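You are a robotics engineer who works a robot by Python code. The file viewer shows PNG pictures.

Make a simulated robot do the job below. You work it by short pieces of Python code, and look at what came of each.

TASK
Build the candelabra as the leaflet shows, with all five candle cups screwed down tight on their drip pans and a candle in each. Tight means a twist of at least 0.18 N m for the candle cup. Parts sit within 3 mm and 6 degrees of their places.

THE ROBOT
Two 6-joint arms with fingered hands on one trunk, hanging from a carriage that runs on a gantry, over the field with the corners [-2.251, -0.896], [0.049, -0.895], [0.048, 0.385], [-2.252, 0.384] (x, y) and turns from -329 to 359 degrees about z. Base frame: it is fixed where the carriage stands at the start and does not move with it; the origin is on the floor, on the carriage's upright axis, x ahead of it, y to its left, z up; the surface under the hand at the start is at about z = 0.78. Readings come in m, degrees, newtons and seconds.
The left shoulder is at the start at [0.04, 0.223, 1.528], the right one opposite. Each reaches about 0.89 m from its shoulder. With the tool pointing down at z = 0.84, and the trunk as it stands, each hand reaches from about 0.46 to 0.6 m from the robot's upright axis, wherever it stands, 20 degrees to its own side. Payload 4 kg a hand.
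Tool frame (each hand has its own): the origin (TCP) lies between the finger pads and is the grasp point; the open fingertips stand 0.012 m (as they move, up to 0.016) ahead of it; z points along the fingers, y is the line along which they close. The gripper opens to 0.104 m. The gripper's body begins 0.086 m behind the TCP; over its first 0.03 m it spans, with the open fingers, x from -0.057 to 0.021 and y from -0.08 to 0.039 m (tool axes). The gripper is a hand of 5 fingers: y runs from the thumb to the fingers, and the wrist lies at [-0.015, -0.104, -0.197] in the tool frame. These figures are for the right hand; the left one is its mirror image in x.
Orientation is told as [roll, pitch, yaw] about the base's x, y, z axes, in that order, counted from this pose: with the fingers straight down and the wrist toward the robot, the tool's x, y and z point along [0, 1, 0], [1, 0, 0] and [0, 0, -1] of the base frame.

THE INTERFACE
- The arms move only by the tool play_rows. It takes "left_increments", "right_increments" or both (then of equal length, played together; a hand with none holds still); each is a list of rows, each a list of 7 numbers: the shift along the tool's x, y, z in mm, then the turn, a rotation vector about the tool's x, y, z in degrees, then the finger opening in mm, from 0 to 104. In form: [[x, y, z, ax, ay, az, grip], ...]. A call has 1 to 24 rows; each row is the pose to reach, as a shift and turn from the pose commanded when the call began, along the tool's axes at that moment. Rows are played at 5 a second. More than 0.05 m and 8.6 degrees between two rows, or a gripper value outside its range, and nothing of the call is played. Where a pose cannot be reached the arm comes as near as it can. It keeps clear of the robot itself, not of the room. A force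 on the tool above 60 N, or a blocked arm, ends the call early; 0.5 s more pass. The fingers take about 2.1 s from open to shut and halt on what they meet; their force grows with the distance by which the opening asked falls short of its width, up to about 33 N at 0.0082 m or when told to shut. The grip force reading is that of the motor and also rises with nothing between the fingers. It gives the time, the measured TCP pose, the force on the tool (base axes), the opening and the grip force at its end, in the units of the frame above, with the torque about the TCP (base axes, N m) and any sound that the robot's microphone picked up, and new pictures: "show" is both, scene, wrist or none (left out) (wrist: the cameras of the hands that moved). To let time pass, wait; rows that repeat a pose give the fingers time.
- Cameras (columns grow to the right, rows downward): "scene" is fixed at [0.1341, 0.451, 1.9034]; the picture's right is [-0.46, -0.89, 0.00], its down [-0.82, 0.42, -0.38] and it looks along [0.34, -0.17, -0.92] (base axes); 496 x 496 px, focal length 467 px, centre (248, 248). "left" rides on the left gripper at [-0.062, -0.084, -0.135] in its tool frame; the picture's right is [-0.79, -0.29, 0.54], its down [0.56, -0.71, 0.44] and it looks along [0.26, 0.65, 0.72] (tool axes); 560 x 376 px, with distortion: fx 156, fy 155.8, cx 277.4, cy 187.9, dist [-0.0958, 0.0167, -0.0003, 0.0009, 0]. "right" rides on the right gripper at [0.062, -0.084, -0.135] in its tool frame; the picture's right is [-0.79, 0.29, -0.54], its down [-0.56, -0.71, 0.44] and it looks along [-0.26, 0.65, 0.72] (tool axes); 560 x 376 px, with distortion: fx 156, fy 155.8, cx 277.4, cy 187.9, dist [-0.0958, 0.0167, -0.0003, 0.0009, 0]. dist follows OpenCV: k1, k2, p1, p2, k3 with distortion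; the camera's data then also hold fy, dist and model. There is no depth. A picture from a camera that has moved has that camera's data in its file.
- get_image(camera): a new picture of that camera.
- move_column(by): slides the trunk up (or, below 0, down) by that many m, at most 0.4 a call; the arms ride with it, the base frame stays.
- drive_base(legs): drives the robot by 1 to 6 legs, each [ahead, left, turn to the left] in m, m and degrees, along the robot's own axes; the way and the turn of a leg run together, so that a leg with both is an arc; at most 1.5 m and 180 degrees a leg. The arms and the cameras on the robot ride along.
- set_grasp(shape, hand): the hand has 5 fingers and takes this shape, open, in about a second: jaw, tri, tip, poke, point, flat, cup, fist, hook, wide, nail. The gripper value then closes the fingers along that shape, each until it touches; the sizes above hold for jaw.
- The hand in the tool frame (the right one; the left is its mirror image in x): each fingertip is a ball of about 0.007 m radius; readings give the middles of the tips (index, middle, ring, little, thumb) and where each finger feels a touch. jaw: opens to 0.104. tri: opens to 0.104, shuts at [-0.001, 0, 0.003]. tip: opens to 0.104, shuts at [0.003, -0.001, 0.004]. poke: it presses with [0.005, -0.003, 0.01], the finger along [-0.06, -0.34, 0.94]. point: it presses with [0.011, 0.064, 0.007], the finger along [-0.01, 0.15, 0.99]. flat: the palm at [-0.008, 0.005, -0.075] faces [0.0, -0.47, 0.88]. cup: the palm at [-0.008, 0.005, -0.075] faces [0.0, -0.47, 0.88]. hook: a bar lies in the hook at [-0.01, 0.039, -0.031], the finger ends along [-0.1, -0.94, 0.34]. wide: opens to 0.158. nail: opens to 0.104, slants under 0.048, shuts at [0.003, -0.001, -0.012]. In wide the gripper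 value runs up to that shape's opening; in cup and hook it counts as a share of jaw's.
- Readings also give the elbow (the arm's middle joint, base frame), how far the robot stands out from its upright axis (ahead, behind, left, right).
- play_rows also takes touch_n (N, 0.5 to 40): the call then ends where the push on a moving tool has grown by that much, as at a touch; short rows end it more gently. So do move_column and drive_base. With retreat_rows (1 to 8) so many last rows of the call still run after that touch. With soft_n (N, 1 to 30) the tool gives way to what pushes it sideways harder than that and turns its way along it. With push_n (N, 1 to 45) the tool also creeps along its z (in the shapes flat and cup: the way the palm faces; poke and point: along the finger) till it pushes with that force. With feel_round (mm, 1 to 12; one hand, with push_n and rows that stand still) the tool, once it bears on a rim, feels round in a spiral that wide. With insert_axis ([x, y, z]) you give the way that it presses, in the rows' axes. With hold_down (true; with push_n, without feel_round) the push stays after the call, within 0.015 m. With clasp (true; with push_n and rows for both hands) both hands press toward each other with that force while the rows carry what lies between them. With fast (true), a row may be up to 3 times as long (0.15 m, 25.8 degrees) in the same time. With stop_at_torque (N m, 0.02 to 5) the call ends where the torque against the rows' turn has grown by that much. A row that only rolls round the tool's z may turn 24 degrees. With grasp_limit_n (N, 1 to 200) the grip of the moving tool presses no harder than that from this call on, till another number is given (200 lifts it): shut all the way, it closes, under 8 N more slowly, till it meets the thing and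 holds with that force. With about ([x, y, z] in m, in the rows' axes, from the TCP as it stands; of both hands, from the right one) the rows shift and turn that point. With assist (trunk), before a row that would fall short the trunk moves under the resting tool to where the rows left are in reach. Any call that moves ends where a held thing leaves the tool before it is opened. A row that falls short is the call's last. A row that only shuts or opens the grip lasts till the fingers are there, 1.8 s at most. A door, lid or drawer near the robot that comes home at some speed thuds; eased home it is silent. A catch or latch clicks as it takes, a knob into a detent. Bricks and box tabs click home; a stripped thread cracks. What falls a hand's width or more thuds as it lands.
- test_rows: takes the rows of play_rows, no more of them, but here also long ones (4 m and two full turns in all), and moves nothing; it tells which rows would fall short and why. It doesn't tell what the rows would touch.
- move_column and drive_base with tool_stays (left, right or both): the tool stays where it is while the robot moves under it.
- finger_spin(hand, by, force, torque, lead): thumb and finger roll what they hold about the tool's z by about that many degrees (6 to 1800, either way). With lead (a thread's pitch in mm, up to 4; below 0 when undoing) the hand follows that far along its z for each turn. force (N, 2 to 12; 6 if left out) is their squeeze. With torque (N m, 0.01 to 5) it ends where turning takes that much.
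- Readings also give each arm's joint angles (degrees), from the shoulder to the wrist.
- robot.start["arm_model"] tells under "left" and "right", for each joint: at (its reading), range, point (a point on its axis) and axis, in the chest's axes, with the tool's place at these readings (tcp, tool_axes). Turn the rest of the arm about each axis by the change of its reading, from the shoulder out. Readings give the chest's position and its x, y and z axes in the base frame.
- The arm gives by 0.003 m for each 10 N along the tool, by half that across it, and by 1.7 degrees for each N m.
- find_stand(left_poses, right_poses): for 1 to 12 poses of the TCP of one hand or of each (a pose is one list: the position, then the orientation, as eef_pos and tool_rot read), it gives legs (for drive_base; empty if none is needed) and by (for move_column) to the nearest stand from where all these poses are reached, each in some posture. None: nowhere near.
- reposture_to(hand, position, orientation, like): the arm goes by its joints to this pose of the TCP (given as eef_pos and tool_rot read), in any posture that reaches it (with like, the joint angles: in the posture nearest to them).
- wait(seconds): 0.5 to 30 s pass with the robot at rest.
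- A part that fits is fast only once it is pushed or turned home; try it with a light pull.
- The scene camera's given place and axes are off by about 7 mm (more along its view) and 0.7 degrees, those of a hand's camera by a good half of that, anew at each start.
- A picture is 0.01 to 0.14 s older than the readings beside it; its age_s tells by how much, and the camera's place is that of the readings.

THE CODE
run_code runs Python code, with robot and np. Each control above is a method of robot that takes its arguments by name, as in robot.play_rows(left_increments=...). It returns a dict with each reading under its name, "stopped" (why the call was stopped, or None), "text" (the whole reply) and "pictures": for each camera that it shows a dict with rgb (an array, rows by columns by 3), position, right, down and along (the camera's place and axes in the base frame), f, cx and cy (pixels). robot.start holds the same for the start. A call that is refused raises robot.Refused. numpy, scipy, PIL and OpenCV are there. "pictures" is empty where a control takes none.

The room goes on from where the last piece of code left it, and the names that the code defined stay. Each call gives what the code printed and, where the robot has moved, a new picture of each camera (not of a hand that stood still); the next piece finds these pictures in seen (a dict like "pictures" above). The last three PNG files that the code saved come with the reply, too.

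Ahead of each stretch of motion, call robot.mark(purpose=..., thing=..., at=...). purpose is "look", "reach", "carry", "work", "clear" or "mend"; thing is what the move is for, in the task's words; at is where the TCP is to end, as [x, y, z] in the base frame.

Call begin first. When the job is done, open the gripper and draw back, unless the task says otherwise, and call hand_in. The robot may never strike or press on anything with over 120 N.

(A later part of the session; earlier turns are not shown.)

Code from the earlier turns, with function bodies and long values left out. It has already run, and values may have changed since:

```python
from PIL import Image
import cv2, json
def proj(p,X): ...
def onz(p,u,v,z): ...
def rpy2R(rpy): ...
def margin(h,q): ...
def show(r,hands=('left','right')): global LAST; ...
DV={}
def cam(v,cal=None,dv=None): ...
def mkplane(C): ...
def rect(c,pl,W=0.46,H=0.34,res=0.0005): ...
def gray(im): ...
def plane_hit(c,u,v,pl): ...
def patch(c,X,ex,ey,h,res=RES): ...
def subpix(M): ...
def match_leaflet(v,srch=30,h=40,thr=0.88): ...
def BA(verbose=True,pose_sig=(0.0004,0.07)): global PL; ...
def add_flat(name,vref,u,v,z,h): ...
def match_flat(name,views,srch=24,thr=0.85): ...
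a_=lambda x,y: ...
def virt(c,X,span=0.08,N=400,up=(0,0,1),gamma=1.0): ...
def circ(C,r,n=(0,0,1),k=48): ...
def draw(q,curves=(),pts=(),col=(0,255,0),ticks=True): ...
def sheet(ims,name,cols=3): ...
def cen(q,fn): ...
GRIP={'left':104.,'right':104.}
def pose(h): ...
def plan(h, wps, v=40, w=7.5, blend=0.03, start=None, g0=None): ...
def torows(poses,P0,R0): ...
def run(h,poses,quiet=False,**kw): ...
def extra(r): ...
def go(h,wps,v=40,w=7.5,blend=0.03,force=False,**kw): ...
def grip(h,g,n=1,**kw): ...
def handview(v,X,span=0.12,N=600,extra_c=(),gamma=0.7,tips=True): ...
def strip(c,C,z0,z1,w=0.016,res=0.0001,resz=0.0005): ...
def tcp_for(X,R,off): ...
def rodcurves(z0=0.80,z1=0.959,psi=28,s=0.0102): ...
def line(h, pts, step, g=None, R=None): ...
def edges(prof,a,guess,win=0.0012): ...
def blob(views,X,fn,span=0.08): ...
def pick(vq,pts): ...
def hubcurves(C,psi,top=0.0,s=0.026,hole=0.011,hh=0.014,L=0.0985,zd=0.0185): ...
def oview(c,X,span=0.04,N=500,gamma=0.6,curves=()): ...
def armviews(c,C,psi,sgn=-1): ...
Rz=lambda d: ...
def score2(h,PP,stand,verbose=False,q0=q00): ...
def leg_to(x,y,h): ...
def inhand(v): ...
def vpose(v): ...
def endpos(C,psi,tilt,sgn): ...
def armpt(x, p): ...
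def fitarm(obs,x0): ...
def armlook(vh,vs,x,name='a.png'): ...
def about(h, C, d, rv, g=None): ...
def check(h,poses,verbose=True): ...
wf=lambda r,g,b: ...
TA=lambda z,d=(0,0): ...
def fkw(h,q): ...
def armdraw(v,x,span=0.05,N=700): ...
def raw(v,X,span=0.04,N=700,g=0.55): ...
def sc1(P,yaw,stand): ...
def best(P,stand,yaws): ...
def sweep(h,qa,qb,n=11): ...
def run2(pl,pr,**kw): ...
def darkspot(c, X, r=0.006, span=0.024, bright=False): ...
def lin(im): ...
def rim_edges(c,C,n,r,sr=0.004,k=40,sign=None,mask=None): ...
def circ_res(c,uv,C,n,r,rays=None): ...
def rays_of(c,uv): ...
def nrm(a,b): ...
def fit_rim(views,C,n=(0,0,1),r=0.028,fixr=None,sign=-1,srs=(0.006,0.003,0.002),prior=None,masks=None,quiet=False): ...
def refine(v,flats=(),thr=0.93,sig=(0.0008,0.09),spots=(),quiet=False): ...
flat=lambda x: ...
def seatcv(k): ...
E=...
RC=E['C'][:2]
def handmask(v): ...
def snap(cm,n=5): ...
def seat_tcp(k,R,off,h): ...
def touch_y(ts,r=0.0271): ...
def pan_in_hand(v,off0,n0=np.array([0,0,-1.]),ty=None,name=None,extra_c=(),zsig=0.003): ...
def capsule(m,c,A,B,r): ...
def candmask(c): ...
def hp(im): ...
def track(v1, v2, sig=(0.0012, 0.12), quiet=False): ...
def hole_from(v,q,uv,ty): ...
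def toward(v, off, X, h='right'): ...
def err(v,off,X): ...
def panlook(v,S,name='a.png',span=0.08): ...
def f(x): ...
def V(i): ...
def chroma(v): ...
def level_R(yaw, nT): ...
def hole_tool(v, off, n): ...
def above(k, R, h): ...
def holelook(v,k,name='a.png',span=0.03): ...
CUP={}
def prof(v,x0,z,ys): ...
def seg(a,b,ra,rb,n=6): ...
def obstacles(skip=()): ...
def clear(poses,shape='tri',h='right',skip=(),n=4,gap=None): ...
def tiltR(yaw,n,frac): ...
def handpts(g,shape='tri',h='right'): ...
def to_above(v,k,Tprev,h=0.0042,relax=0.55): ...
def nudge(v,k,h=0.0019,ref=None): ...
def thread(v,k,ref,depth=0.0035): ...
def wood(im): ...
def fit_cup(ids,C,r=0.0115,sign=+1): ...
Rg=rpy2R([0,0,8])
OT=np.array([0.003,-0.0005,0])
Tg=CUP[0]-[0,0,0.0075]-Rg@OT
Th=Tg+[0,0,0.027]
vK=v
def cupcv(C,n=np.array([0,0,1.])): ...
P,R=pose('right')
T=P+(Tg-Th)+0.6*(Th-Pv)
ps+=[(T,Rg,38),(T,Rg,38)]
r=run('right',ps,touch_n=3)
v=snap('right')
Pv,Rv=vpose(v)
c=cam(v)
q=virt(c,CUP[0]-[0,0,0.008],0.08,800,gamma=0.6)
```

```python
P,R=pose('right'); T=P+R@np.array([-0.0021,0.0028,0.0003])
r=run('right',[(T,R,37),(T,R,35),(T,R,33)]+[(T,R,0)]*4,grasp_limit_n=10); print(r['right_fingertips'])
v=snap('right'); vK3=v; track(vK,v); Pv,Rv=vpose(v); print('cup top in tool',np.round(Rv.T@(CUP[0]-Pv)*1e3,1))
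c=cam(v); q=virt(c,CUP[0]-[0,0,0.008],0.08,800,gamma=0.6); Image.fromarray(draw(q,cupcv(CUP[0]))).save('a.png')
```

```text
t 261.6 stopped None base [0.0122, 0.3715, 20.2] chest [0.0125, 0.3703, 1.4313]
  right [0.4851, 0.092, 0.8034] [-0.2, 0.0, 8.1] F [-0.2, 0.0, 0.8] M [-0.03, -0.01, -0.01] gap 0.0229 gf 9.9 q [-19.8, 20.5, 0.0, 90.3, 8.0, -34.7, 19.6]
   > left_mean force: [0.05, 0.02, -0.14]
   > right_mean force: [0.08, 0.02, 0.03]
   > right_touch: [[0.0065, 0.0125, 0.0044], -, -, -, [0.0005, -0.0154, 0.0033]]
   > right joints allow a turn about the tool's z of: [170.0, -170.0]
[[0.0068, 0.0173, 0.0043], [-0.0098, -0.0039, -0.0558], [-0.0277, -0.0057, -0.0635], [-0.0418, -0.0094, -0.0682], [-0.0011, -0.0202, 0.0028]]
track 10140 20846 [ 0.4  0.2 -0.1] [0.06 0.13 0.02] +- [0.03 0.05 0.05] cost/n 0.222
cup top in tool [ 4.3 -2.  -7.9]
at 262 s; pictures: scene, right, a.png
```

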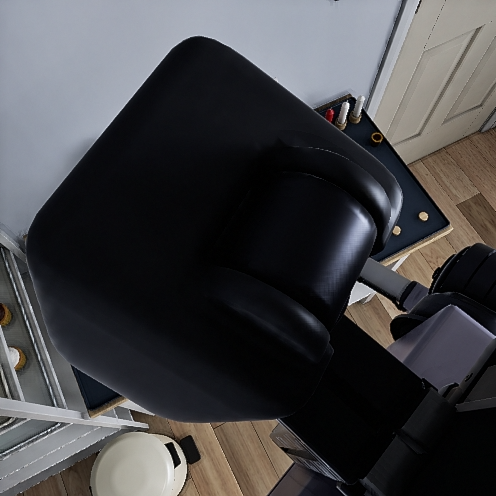

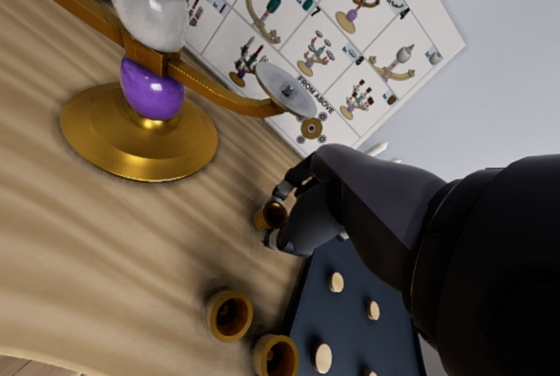

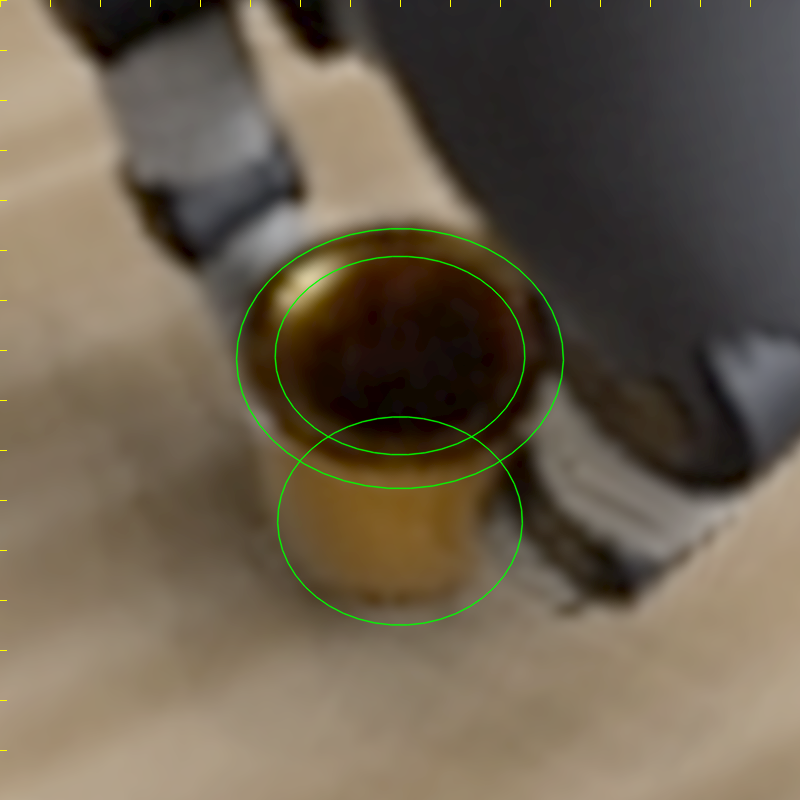

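```python
oB=np.array([0.0035,-0.0013,0.0218]); nK=Rv.T@np.array([0,0,1.]); print(nK)
HELD=seg([0.0035,-0.001,0.0],[0.0035,-0.001,0.012],0.016,0.016,3)
robot.mark(purpose='carry',thing='first candle cup',at=[0.52,0.16,0.92])
def studtop(k): return E[k]+[0,0,0.0105]
R=level_R(20,nK); T=studtop('R')+[0,0,0.03]-R@oB; P,R0=pose('right')
ps=plan('right',[(P+[0,-0.002,0.02],None,0),([0.484,0.088,0.90],level_R(11,nK),0),([0.497,0.115,0.955],level_R(16,nK),0),(T,R,0)],26,6,0.02); ps+=[ps[-1]]*2
clear(ps,shape='tip',gap=24,skip=('c0',),n=5)
if check('right',ps):
    r=run('right',ps)
    v=snap('right'); vU=v; refine(v); Pv,Rv=vpose(v); print(Pv,T); c=cam(v)
    B=Pv+Rv@oB; nn=Rv@nK
    q=virt(c,(B+studtop('R'))/2,0.09,900,gamma=0.6); Image.fromarray(draw(q,cupcv(B+0.0303*nn,nn)+[circ(studtop('R'),0.003),circ(E['R']+[0,0,0.002],0.003),circ(E['R']+[0,0,0.0075],0.028)])).save('a.png')
```

```text
[-0.00214679 -0.00206814 -0.99999556]
clear: ['panR 18 @0 [10, 24, -79]', 'panN 22 @0 [66, -94, -146]', 'armR 23 @9 [4, -1, 12]', 'c1 39 @0 [0, -35, -30]', 'armN 41 @0 [66, -94, -146]']
check n=12 margin 26 maxdq 6 min|q6| 36 q2 22..36 rack 0.64 err 0.0000 [-16.  26.   0. 116.  17. -61.  13.]
t 264.1 stopped None base [0.0122, 0.3715, 20.2] chest [0.0124, 0.3703, 1.4313]
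  right [0.5218, 0.1584, 0.9511] [0.4, 0.1, 19.7] F [0.5, -1.3, -1.3] M [0.02, -0.01, -0.03] gap 0.0238 gf 9.8 q [-15.6, 25.7, 0.0, 115.8, 17.8, -61.6, 12.5]
   > left_mean force: [-0.34, -0.04, -0.35]
   > right_mean force: [0.34, 0.01, -0.86]
   > right_touch: [[0.0059, 0.0133, 0.0039], -, -, -, [0.0007, -0.0157, 0.0035]]
   > right joints allow a turn about the tool's z of: [120.0, -110.0]
refined 21 [ 0.3 -0.1 -1.4] [-0.04  0.03  0.04] rms 0.09
[0.52209513 0.15825457 0.94967803] [0.52104503 0.15941511 0.94950473]
at 264 s; pictures: scene, right, a.png
```

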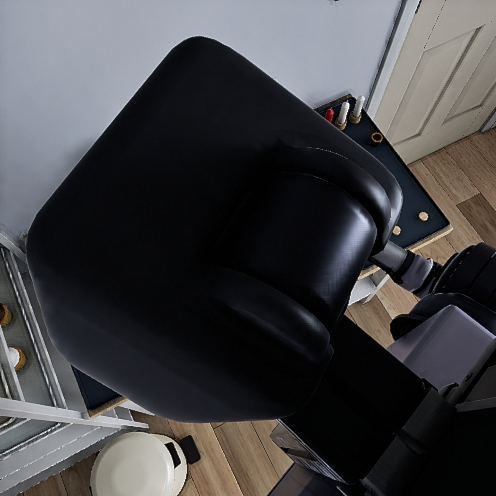

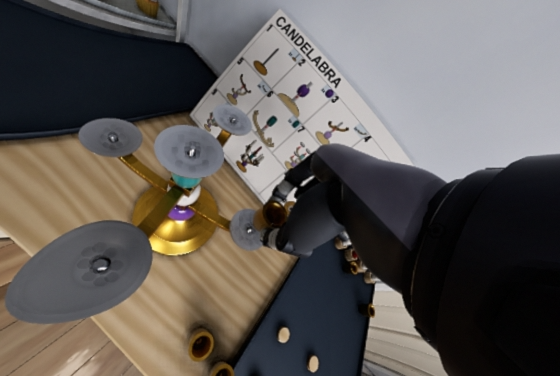

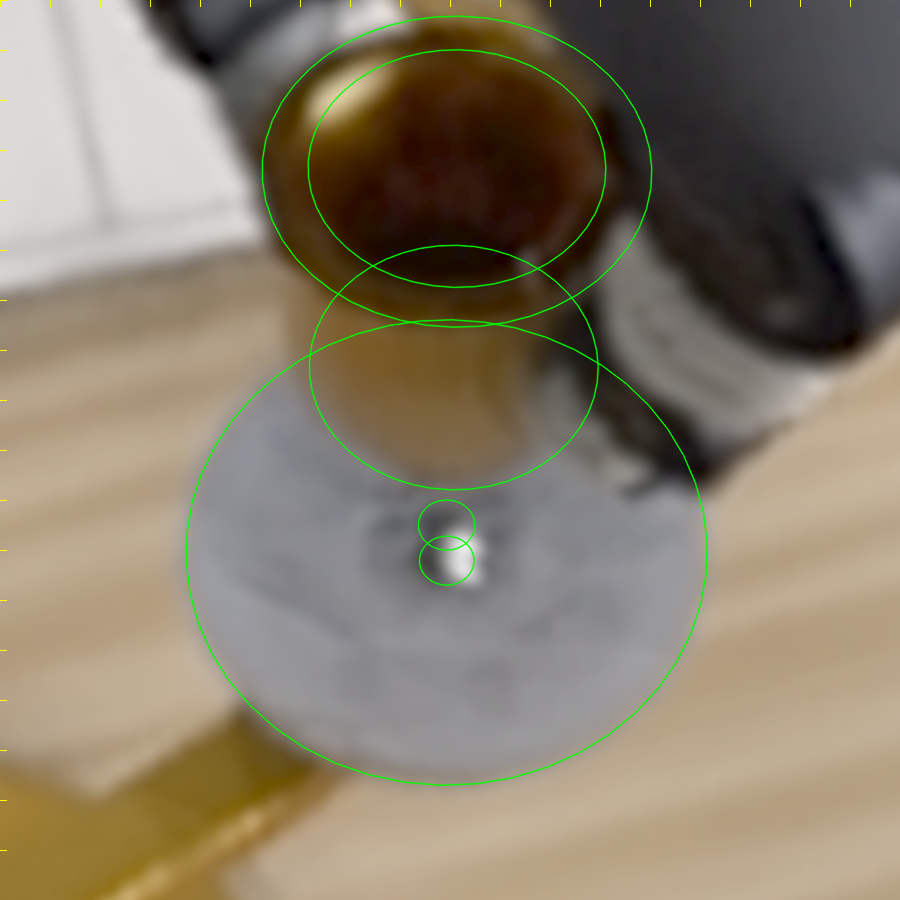

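```python
def cuplook(v,k,name='a.png'):
    Pv,Rv=vpose(v); B=Pv+Rv@oB; nn=Rv@nK; q=virt(cam(v),B+[0,0,0.008],0.075,750,gamma=0.6)
    Image.fromarray(draw(q,cupcv(B+0.0303*nn,nn)+[circ(E[k]+[0,0,0.0075],0.028)])).save(name); return q
def cup_above(v,k,Tprev,h=0.002,relax=0.5):
    Pv,Rv=vpose(v); X=studtop(k)+[0,0,h]; P,R=pose('right'); Tq=toward(v,oB,X)+relax*(Pv-Tprev)
    ps=plan('right',[(Tq+[0,0,0.008],R,0),(Tq,R,0)],11,5,0.005); ps+=[ps[-1]]*2
    r=run('right',ps,touch_n=4); w=snap('right'); track(v,w); err(w,oB,X); cuplook(w,k); return w
vU2=cup_above(vU,'R',T,h=0.0028)
```

```text
t 265.8 stopped None base [0.0122, 0.3715, 20.2] chest [0.0125, 0.3703, 1.4313]
  right [0.5191, 0.1587, 0.9242] [0.4, 0.0, 19.6] F [-0.8, -0.7, -0.2] M [-0.02, -0.02, 0.0] gap 0.0241 gf 9.7 q [-15.6, 23.3, 0.0, 111.5, 16.8, -57.7, 10.0]
   > left_mean force: [-0.11, 0.27, -0.05]
   > right_mean force: [0.25, -0.56, 0.05]
   > right_touch: [[0.0065, 0.0115, 0.0045], -, -, -, [-0.0007, -0.0153, 0.003]]
   > right joints allow a turn about the tool's z of: [130.0, -110.0]
track 9169 10009 [ 1.3 -1.2 -1.7] [-0.07  0.05  0.13] +- [0.08 0.07 0.09] cost/n 0.173
error mm [-0.66 -1.72  0.2 ]
at 266 s; pictures: scene, right, a.png
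```

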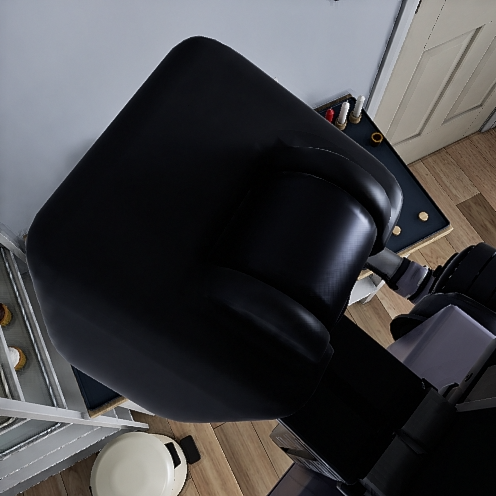

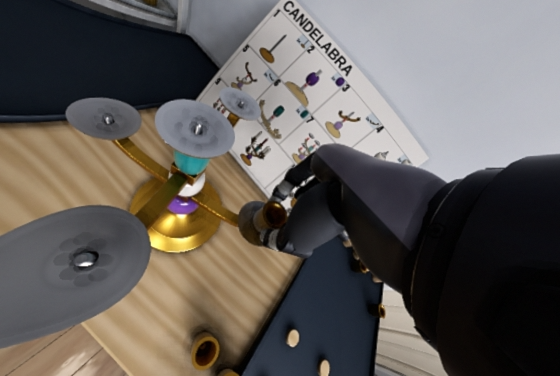

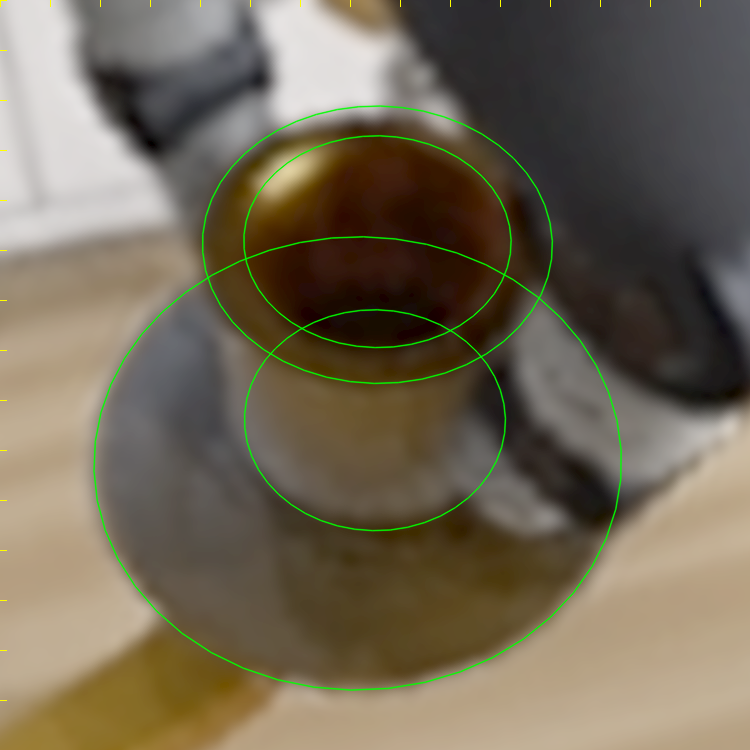

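```python
def cup_down(v,k,ref,depth=0.004,gain=0.85):
    S=studtop(k); P,R=pose('right'); T=toward(v,oB,S); T[:2]=P[:2]+(T[:2]-P[:2])*gain; print(np.round((T-P)*1e3,1))
    zs=list(np.arange(0.001,-depth-1e-6,-0.0006))
    T1=np.r_[T[:2],max(P[2]-0.001,T[2]+0.001)]
    r=run('right',[(T1,R,0),(T1,R,0)]+[(T+[0,0,z],R,0) for z in zs]+[(T+[0,0,zs[-1]],R,0)],touch_n=2.6)
    w=snap('right'); track(ref,w); err(w,oB,S); cuplook(w,k); return w
vU3=cup_down(vU2,'R',vU)
r=robot.wait(seconds=0.6); show(r,('right',)); extra(r)
```

```text
[ 0.6  1.5 -3. ]
t 268.1 stopped stopped in row 9 (right hand): the force on the tool changed by as much as was asked; the commanded pose now lies on the row's line, as far along as the tool got base [0.0122, 0.3715, 20.2] chest [0.0126, 0.3702, 1.4313]
  right [0.5211, 0.1591, 0.9192] [0.3, 0.1, 19.7] F [1.4, -1.7, 1.0] M [0.0, -0.01, 0.03] gap 0.0237 gf 9.9 q [-15.3, 22.6, 0.0, 110.7, 16.5, -57.4, 9.4]
   > right_touch: [[0.0061, 0.0129, 0.0043], -, -, -, [0.0007, -0.0153, 0.0028]]
   > right joints allow a turn about the tool's z of: [130.0, -110.0]
   > stopped in row 9 (right hand): the force on the tool changed by as much as was asked; the commanded pose now lies on the row's line, as far along as the tool got
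track 9070 9088 [ 0.3 -0.5 -0.8] [ 0.05 -0.01  0.03] +- [0.08 0.07 0.09] cost/n 0.167
error mm [ 0.36 -0.6  -1.07]
t 268.7 stopped None base [0.0122, 0.3715, 20.2] chest [0.0126, 0.3702, 1.4313]
  right [0.521, 0.1591, 0.9192] [0.4, 0.1, 19.6] F [0.7, -1.1, 1.6] M [0.03, 0.01, 0.04] gap 0.0237 gf 10.1 q [-15.3, 22.6, 0.0, 110.7, 16.5, -57.4, 9.4]
   > left_mean force: [0.28, 0.28, 0.06]
   > right_mean force: [0.75, -1.37, 1.04]
   > right_touch: [[0.0062, 0.0121, 0.0042], -, -, -, [0.0002, -0.0154, 0.0026]]
at 269 s; pictures: scene, right, a.png
```

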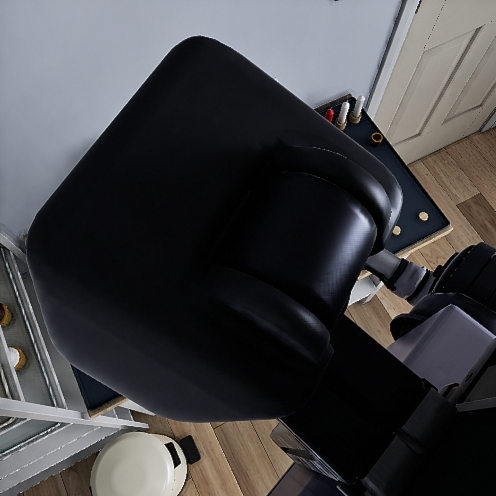

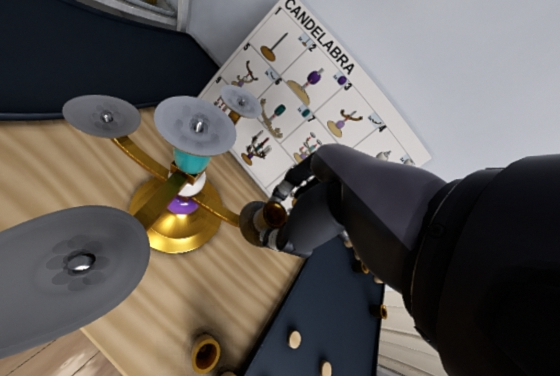

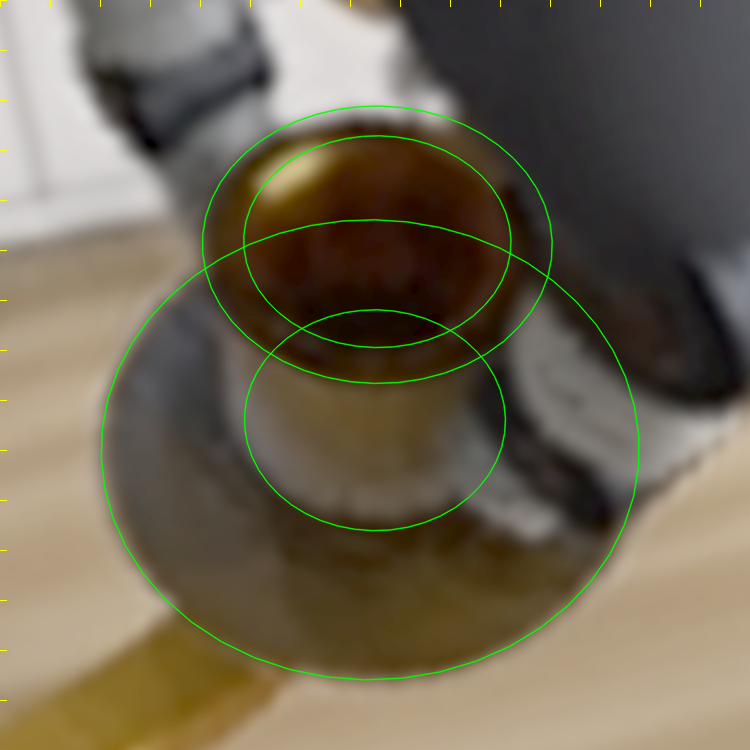

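```python
robot.mark(purpose='work',thing='first candle cup',at=[0.521,0.159,0.912])
r=robot.finger_spin(hand='right',by=360,force=6,torque=0.1,lead=1.5); show(r,('right',)); extra(r); print(r['right_fingertips'])
v=snap('right'); vU4=v; track(vU,v); err(v,oB,studtop('R')); cuplook(v,'R')
```

```text
t 299.1 stopped the grip shut on nothing base [0.0122, 0.3715, 20.2] chest [0.0123, 0.3702, 1.4313]
  right [0.5166, 0.1607, 0.9169] [1.0, -0.5, 89.7] F [-1.7, -1.3, 0.7] M [0.0, 0.0, -0.03] gap 0.0 gf 5.8 q [0.0, 35.0, 0.0, 95.1, 70.0, -80.5, -68.4]
   > left_mean force: [0.02, 0.04, -0.03]
   > right_mean force: [-2.85, -0.98, 0.25]
   > right_touch: [[-0.0012, 0.0092, -0.0122], -, -, -, -]
   > fingers rolled: 110.0
   > strokes: 4
[[0.0056, 0.0024, 0.0046], [-0.009, -0.0046, -0.0498], [-0.0259, -0.0063, -0.0586], [-0.0414, -0.0097, -0.0636], [-0.0002, -0.0069, 0.0023]]
track 22 5726 [ 2.   1.  -0.6] [ 0.04 -0.05 -0.08] +- [0.26 0.37 0.43] cost/n 0.772
error mm [-3.84 -1.61 -3.15]
at 299 s; pictures: scene, right, a.png
```

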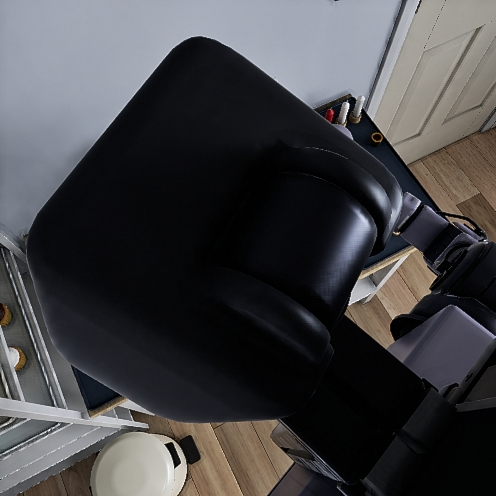

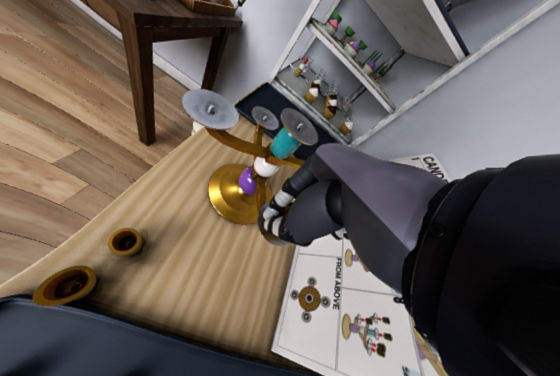

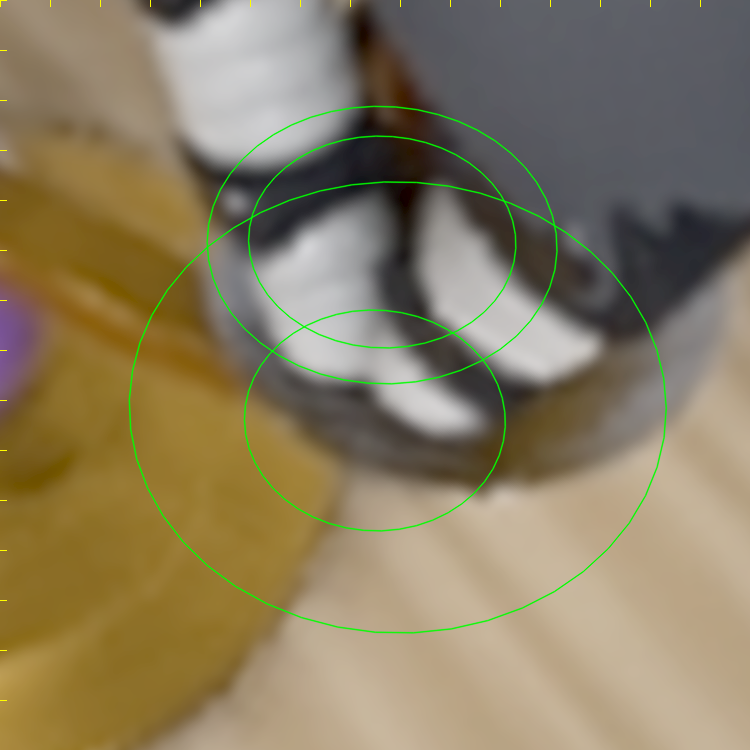

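```python
print(r['text'][-900:])
v=vU4; DV[v['id']]=np.zeros(6); refine(v)
Image.fromarray((255*(v['rgb']/255.)**0.7).astype(np.uint8)).crop((60,40,460,376)).resize((1400,1176),Image.LANCZOS).save('b.png')
c=cam(v); ims=[]
for k in 'CNLR':
    q=virt(c,E[k]+[0,0,0.008],0.13,450,gamma=0.7); ims.append(draw(q,[circ(E[k]+[0,0,0.0075],0.028),circ(E[k]+[0,0,0.0105],0.003)]))
q=virt(c,[*RC,0.80],0.2,450,gamma=0.7); ims.append(draw(q,[circ(np.array([*RC,0.785]),0.0675)]))
vl=snap('left'); q=virt(cam(vl),[*RC,0.89],0.35,450,gamma=0.7); ims.append(draw(q,[circ(E[k]+[0,0,0.0075],0.028) for k in E]))
sheet(ims,'a.png',3)
```

```text
972, 0.707, 1.2478]
right_eef_pos: [0.5166, 0.1607, 0.9169]
right_tool_rot: [1.0, -0.5, 89.7]
right_force: [-1.7, -1.3, 0.7]
right_mean force: [-2.85, -0.98, 0.25]
right_moment: [0.0, 0.0, -0.03]
right_finger_gap: 0.0
right_grasp_force: 5.8
right_shape: tip
right_fingertips: [[0.0056, 0.0024, 0.0046], [-0.009, -0.0046, -0.0498], [-0.0259, -0.0063, -0.0586], [-0.0414, -0.0097, -0.0636], [-0.0002, -0.0069, 0.0023]]
right_touch: [[-0.0012, 0.0092, -0.0122], -, -, -, -]
right_joint angles: [0.0, 35.0, 0.0, 95.1, 70.0, -80.5, -68.4]
right_elbow: [0.2188, -0.0012, 1.1528]
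trunk travel left (down, up): [-0.685, 0.115]
robot x, y, heading: [0.0122, 0.3715, 20.2]
stands out: [0.473, 0.256, 0.497, 0.523]
chest position: [0.0123, 0.3702, 1.4313]
chest axes: [[0.9415, 0.337, -0.0003], [-0.337, 0.9415, -0.0001], [0.0002, 0.0002, 1.0]]
fingers rolled: 110.0
strokes: 4
stopped: the grip shut on nothing
refined 4 [ 0.8  0.3 -0.2] [-0.   -0.01  0.02] rms 0.31
at 299 s; pictures: b.png, a.png
```

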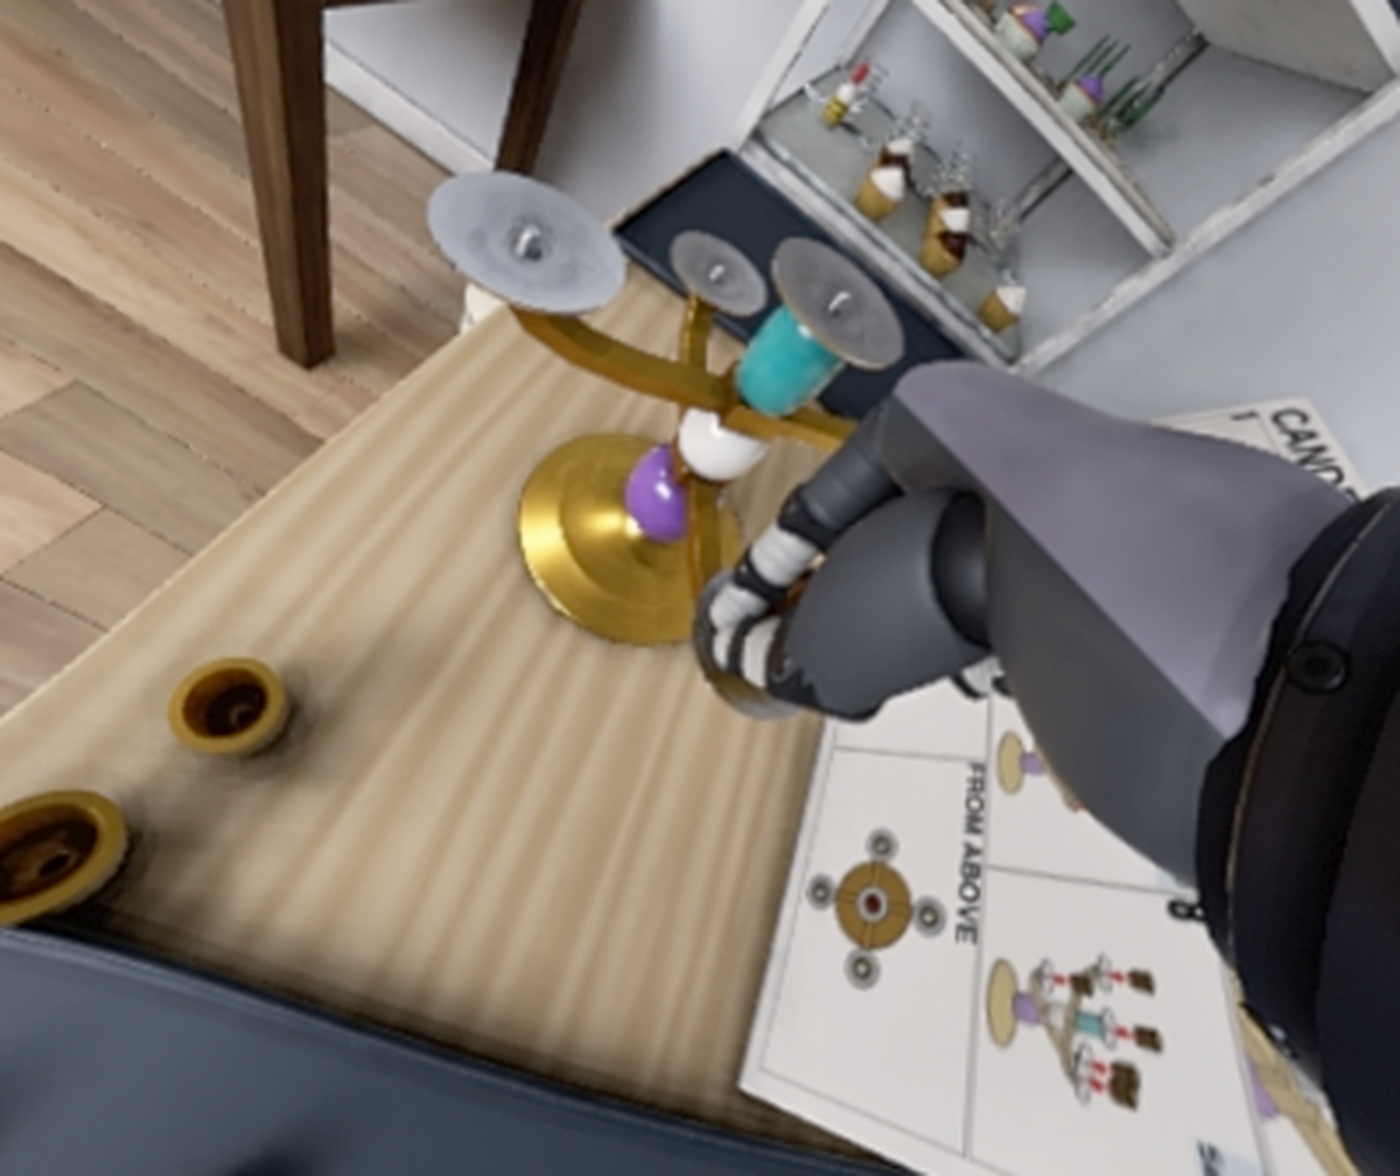

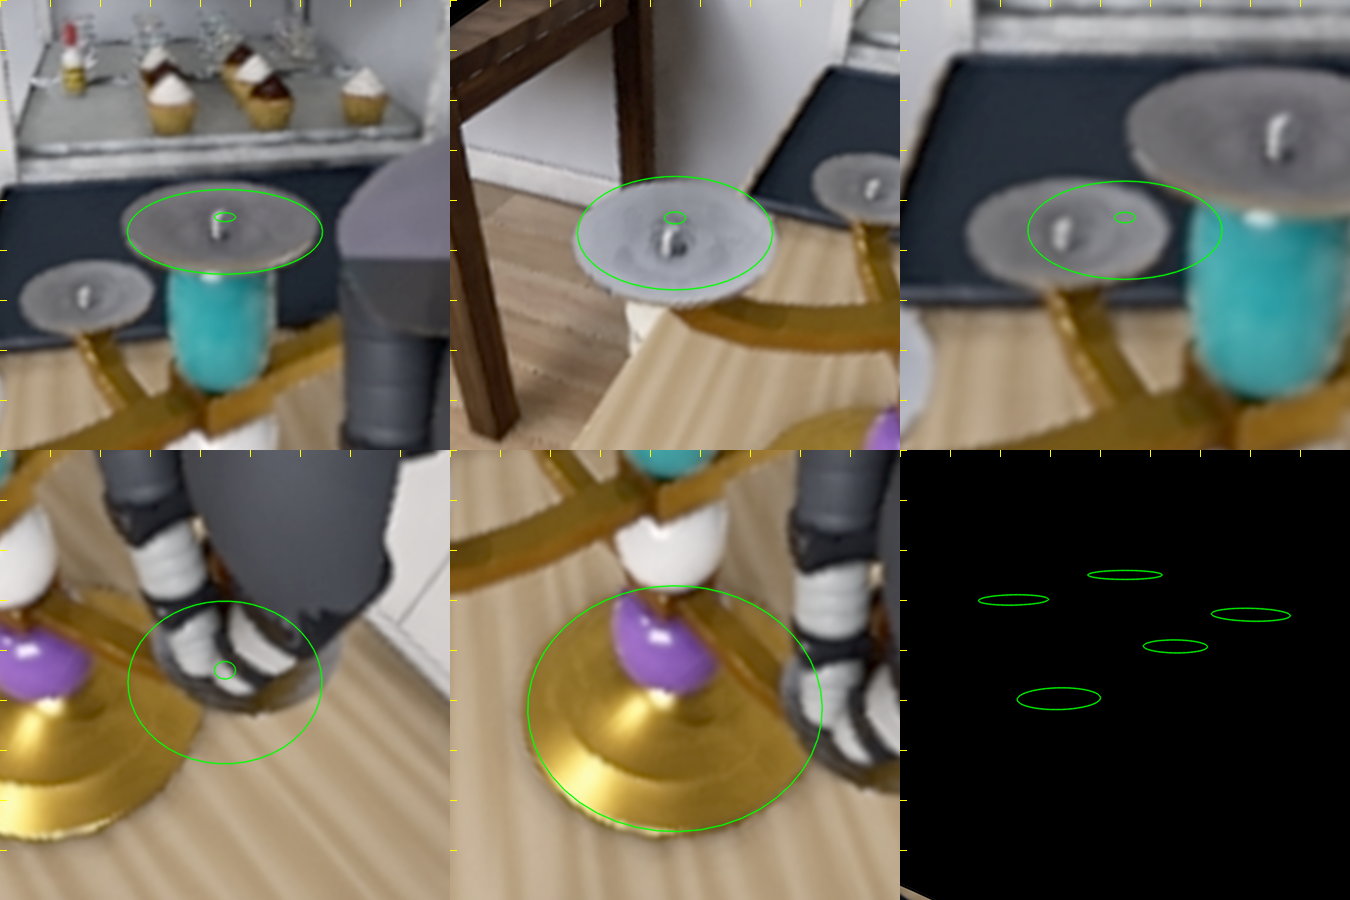

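```python
def lev(x): return [x[3]/0.002,x[4]/0.002]
def pan_xy(views,k,C0=None,sign=None,srs=(0.004,0.003,0.002),masks=None,quiet=False):
    z=E[k][2]+0.0075; C0=np.r_[(E[k] if C0 is None else C0)[:2],z]
    return fit_rim(views,C0,fixr=0.028,sign=sign,srs=srs,masks=masks,prior=lambda x:lev(x)+[(x[2]-z)/0.0003],quiet=quiet)[0]
c=cam(vU4); qs={k:virt(c,E[k]+[0,0,0.008],0.13,450) for k in 'CNL'}
G={}
for k,(u,w) in {'C':(221,226),'N':(224,239),'L':(168,231)}.items():
    G[k]=pan_xy([vU4],k,onz(qs[k],u,w,E[k][2]+0.0075))
for k in 'NL': d=G[k]-G['C']; print(k,'angle %.1f radius %.1f'%(np.degrees(np.arctan2(d[1],d[0]))%360,np.hypot(*d[:2])*1e3))
Cb,nb,rb=fit_rim([chroma(vU4)],[*RC,0.784],r=0.068,srs=(0.005,0.003),sign=None,masks=[handmask(vU4)],prior=lambda x:lev(x)+[(x[2]-0.784)/0.0003])
Cb0,nb,rb=fit_rim([chroma(vU3)],[*RC,0.784],r=0.068,srs=(0.005,0.003),sign=None,masks=[handmask(vU3)],prior=lambda x:lev(x)+[(x[2]-0.784)/0.0003])
ims=[]
for k in 'CNL':
    q=virt(c,G[k],0.08,450,gamma=0.7); ims.append(draw(q,[circ(G[k],0.028),circ(G[k]+[0,0,0.003],0.003)]))
sheet(ims,'a.png',3)
```

```text
C [0.4868 0.258  0.9681] tilt 2.8 to az -90 r 0.0280 [39] med 0.56
C [0.3996 0.2128 0.9462] tilt 0.0 to az -65 r 0.0280 [32] med 0.42
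C [0.441  0.3471 0.8952] tilt 1.7 to az -89 r 0.0280 [37] med 0.34
N angle 207.4 radius 98.3
L angle 117.2 radius 100.2
C [0.4857 0.2536 0.784 ] tilt 0.0 to az 92 r 0.0705 [26] med 0.68
C [0.4886 0.2526 0.784 ] tilt 0.0 to az 142 r 0.0696 [21] med 1.19
at 299 s; pictures: a.png
```

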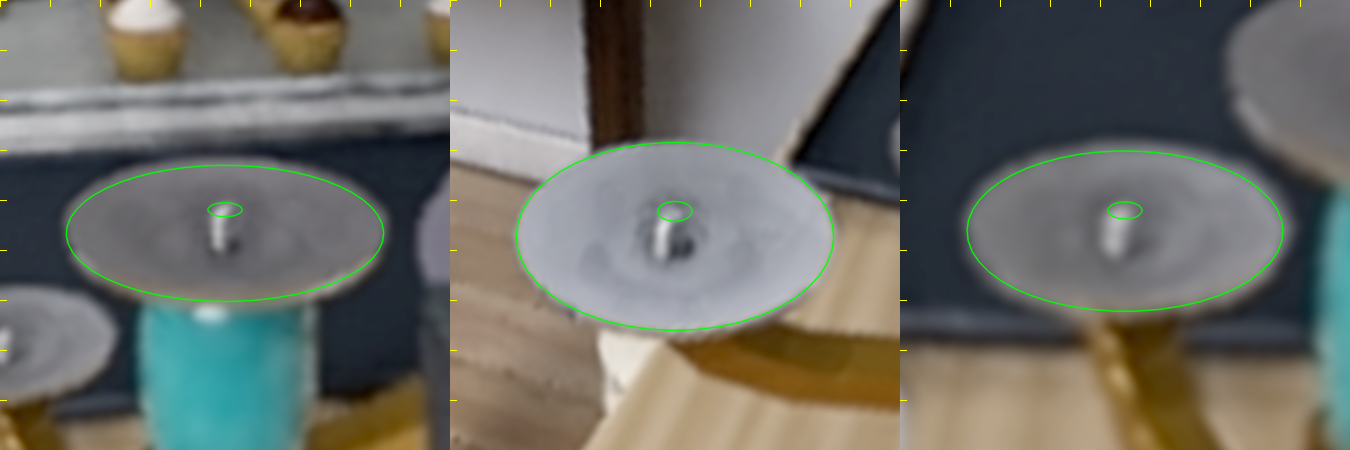

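```python
RC=np.array([0.4866,0.2560]); HELD=[]
def set_seats(aL,aN):
    for k,a in (('L',aL),('R',aL+180),('N',aN),('F',aN+180)): E[k][:2]=RC+0.0985*np.array([np.cos(np.radians(a)),np.sin(np.radians(a))])
    E['C'][:2]=RC
set_seats(116.8,206.4); print({k:np.round(x,4) for k,x in E.items()}); CUPON={'R':1}; CUP.pop(0)
robot.mark(purpose='mend',thing='first candle cup',at=[0.531,0.168,0.955])
P,R=pose('right'); P1=P+[-0.004,-0.001,0]
Rh=rpy2R([0,0,45]); Th=np.r_[E['R'][:2],0.957]
ps=[(P+[-0.002,-0.0005,0],R,0),(P1,R,10),(P1+[0,0,0.003],R,22),(P1+[0,0,0.010],R,34),(P1+[0,0,0.02],R,44)]
ps+=plan('right',[(P1+[0.003,0.001,0.033],rpy2R([0,0,82]),48),(Th,Rh,50)],14,7,0.01,start=ps[-1][:2],g0=44); ps+=[ps[-1]]
clear(ps[5:],shape='tip',n=4)
if check('right',ps):
    r=run('right',ps,grasp_limit_n=20)
    v=snap('right'); vW=v; refine(v); c=cam(v)
    X=E['R']+[0,0,0.04]
    q=virt(c,X-[0,0,0.015],0.1,900,gamma=0.6); Image.fromarray(draw(q,cupcv(X)+[circ(E['R']+[0,0,0.0075],0.028)])).save('a.png')
```

```text
{'L': array([0.4422, 0.3439, 0.8877]), 'R': array([0.531 , 0.1681, 0.8872]), 'F': array([0.5748, 0.2998, 0.9355]), 'N': array([0.3984, 0.2122, 0.9366]), 'C': array([0.4866, 0.256 , 0.9605])}
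clear: ['cupR 16 @0 [8, 30, 4]', 'panC 22 @0 [10, 42, -35]', 'stem 34 @0 [10, 42, -35]', 'panR 36 @0 [8, 30, 4]']
check n=14 margin 30 maxdq 8 min|q6| 61 q2 35..42 rack 0.66 err 0.0000 [-13.  35.   0. 114.  42. -61. -13.]
t 302.4 stopped None base [0.0122, 0.3715, 20.2] chest [0.0125, 0.3703, 1.4313]
  right [0.5329, 0.1693, 0.9574] [-0.2, 0.2, 44.6] F [0.4, -0.4, -0.8] M [-0.04, 0.05, -0.04] gap 0.0491 gf 0.0 q [-11.3, 33.5, 0.0, 113.1, 41.3, -62.2, -13.8]
   > right joints allow a turn about the tool's z of: [140.0, -80.0]
refined 14 [ 0.7 -0.1 -1.3] [-0.05  0.01  0.02] rms 0.09
at 302 s; pictures: scene, right, a.png
```

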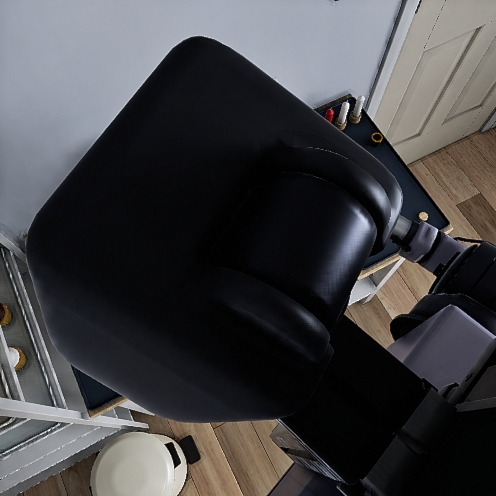

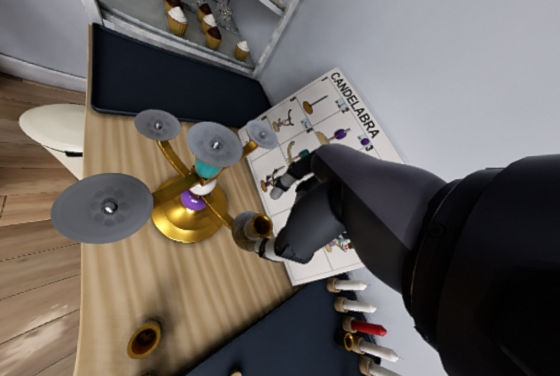

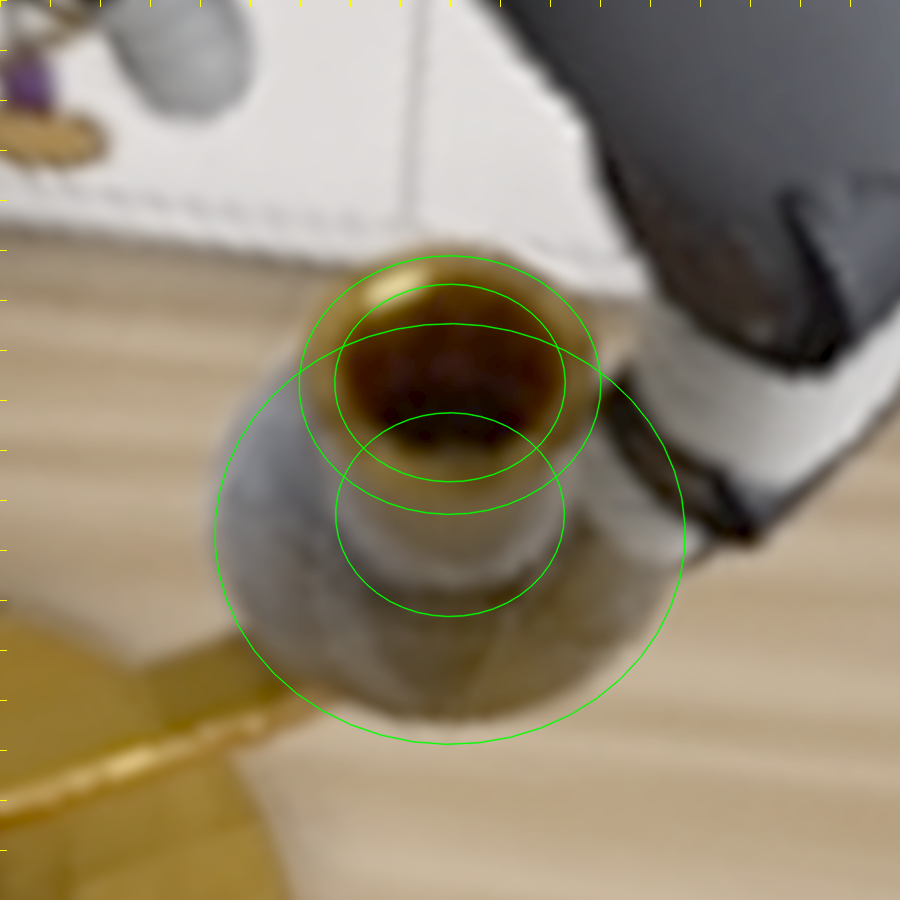

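```python
v=vW; c=cam(v); m=handmask(v)
G={}
for k in 'CNLF': G[k]=pan_xy([v],k)
# the pan R: only the near and left edge
m2=m.copy(); cv2.fillConvexPoly(m2,np.round(proj(c,circ(E['R']+[0.003,0,0.04],0.019))).astype(np.int32),1)
G['R']=pan_xy([v],'R',E['R']+[0.003,0.0005,0],masks=[m2],srs=(0.003,0.002))
for k in 'NLFR': d=G[k]-G['C']; print(k,'angle %.1f radius %.1f'%(np.degrees(np.arctan2(d[1],d[0]))%360,np.hypot(*d[:2])*1e3))
Gc=pan_xy([v,vU4],'C',G['C']); Gl=pan_xy([v,vU4],'L',G['L']); Gn=pan_xy([v,vU4],'N',G['N'])
X=G['R']+[0,0,0.0325]
q=virt(c,X-[0,0,0.015],0.08,900,gamma=0.6); Image.fromarray(draw(q,cupcv(X)+[circ(G['R'],0.028)])).save('a.png')
```

```text
C [0.4873 0.2554 0.9689] tilt 0.1 to az -125 r 0.0280 [29] med 0.69
C [0.4006 0.2132 0.9443] tilt 0.0 to az -69 r 0.0281 [38] med 0.29
C [0.444  0.3439 0.8953] tilt 0.0 to az -90 r 0.0280 [31] med 0.35
C [0.5755 0.2989 0.9431] tilt 0.0 to az -93 r 0.0280 [19] med 0.48
C [0.5326 0.1688 0.8947] tilt 0.0 to az -139 r 0.0280 [20] med 0.45
N angle 205.9 radius 96.4
L angle 116.1 radius 98.5
F angle 26.3 radius 98.3
R angle 297.6 radius 97.7
C [0.4864 0.2536 0.9703] tilt 2.3 to az -90 r 0.0275 [29, 39] med 0.68
C [0.4428 0.3396 0.8997] tilt 0.0 to az 114 r 0.0280 [30, 36] med 0.72
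C [0.401  0.2122 0.9469] tilt 0.0 to az -90 r 0.0277 [38, 33] med 0.71
at 302 s; pictures: a.png
```

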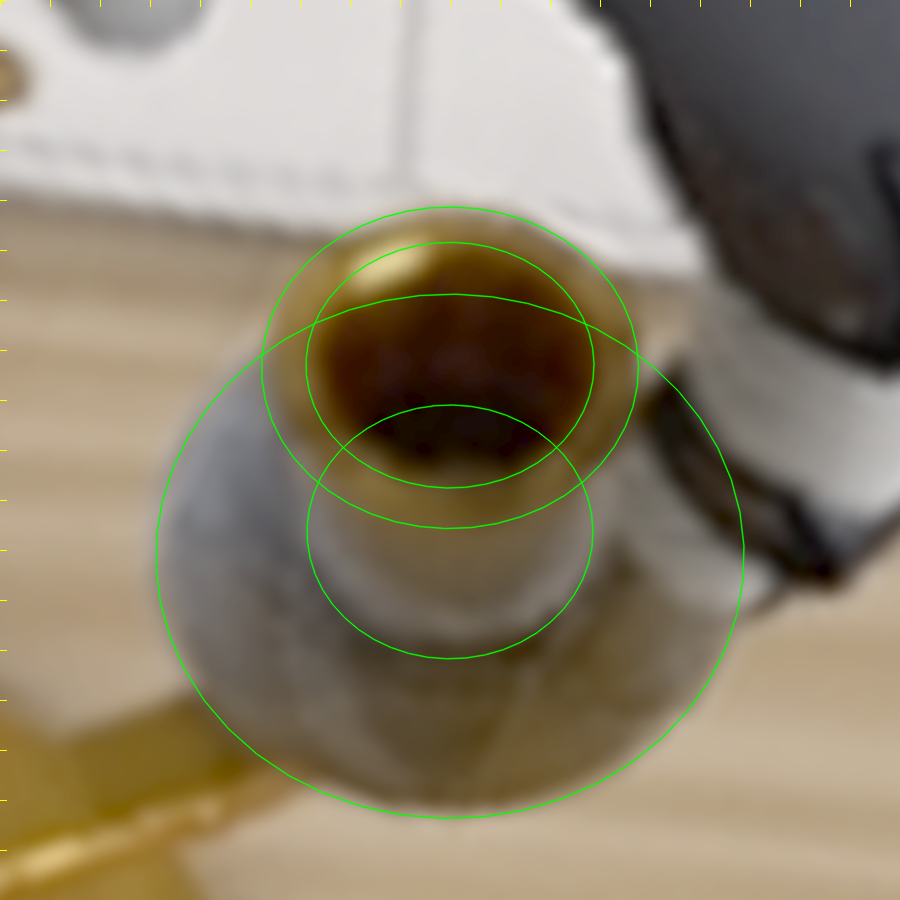

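```python
RC=np.array([0.4878,0.2560]); set_seats(116.9,206.1); print({k:np.round(x,4) for k,x in E.items()})
r=robot.set_grasp(shape='tri',hand='right'); show(r,('right',)); GRIP['right']=r['right_finger_gap']*1000
O3=np.array([-0.001,-0.0005,0])
def gpose(k,yaw,z,d=np.zeros(3)):
    R=rpy2R([0,0,yaw]); return (np.r_[E[k][:2],z]-R@O3+d,R)
print('sweep',end=' '); clear([(*gpose('R',y,0.913),44) for y in range(-40,106,10)],skip=('cupR','panR','armR'),n=4)
Pv,Rv=vpose(vW); dW=np.array([-0.0005,0.0003,0.001])
T,Rg=gpose('R',100,0.9195,dW)
robot.mark(purpose='reach',thing='first candle cup',at=T.round(4).tolist())
ps=plan('right',[(T+[0,0,0.036],rpy2R([0,0,65]),60),(T+[0,0,0.028],Rg,48),(T+[0,0,0.02],Rg,47)],10,8,0.004); ps+=[ps[-1]]*2
clear(ps,n=4)
if check('right',ps):
    r=run('right',ps); v=snap('right'); vX=v; refine(v); Pv,Rv=vpose(v); print('err',np.round((Pv-(T-dW+[0,0,0.02]))*1e3,1))
    X=E['R']+[0,0,0.04]; print('cup in tool',np.round(Rv.T@(X-Pv)*1e3,1))
    q=virt(cam(v),X-[0,0,0.01],0.09,800,gamma=0.6); Image.fromarray(draw(q,cupcv(X)+[circ(E['R']+[0,0,0.0075],0.028)])).save('a.png')
```

```text
{'L': array([0.4432, 0.3438, 0.8877]), 'R': array([0.5324, 0.1682, 0.8872]), 'F': array([0.5763, 0.2993, 0.9355]), 'N': array([0.3993, 0.2127, 0.9366]), 'C': array([0.4878, 0.256 , 0.9605])}
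t 303.4 stopped None base [0.0122, 0.3715, 20.2] chest [0.0125, 0.3703, 1.4313]
  right [0.5329, 0.1692, 0.9573] [-0.2, 0.2, 44.6] F [0.5, -1.0, 1.1] M [-0.01, -0.02, 0.0] gap 0.0944 gf 0.0 q [-11.3, 33.6, 0.0, 113.1, 41.3, -62.2, -13.9]
sweep clear: ['panC 16 @0 [0, -43, -58]', 'stem 26 @0 [0, -44, -44]', 'armN 50 @0 [0, -45, -30]', 'armF 52 @14 [9, 31, -4]']
clear: ['cupR 14 @9 [0, -30, 3]', 'panC 18 @9 [11, 42, -35]', 'stem 30 @9 [11, 42, -35]', 'panR 35 @9 [-10, 30, 4]']
check n=12 margin 25 maxdq 8 min|q6| 61 q2 35..40 rack 0.66 err 0.0000 [  5.  35.   0.  94.  71. -89. -75.]
t 306.2 stopped None base [0.0122, 0.3715, 20.2] chest [0.0125, 0.3703, 1.4313]
  right [0.5312, 0.1694, 0.9401] [-0.1, -0.2, 100.2] F [-0.3, -0.5, 0.4] M [-0.01, 0.03, 0.04] gap 0.0473 gf 0.0 q [6.1, 33.7, 0.0, 93.3, 70.2, -90.1, -75.8]
   > left_mean force: [-0.17, 0.1, 0.04]
   > right_mean force: [0.18, 0.17, -0.36]
   > right joints allow a turn about the tool's z of: [200.0, -30.0]
refined 4 [ 0.6 -0.6 -0.2] [-0.02 -0.01 -0.01] rms 0.17
err [0.5 0.3 0.4]
cup in tool [-0.4 -0.7 12.7]
at 306 s; pictures: scene, right, a.png
```

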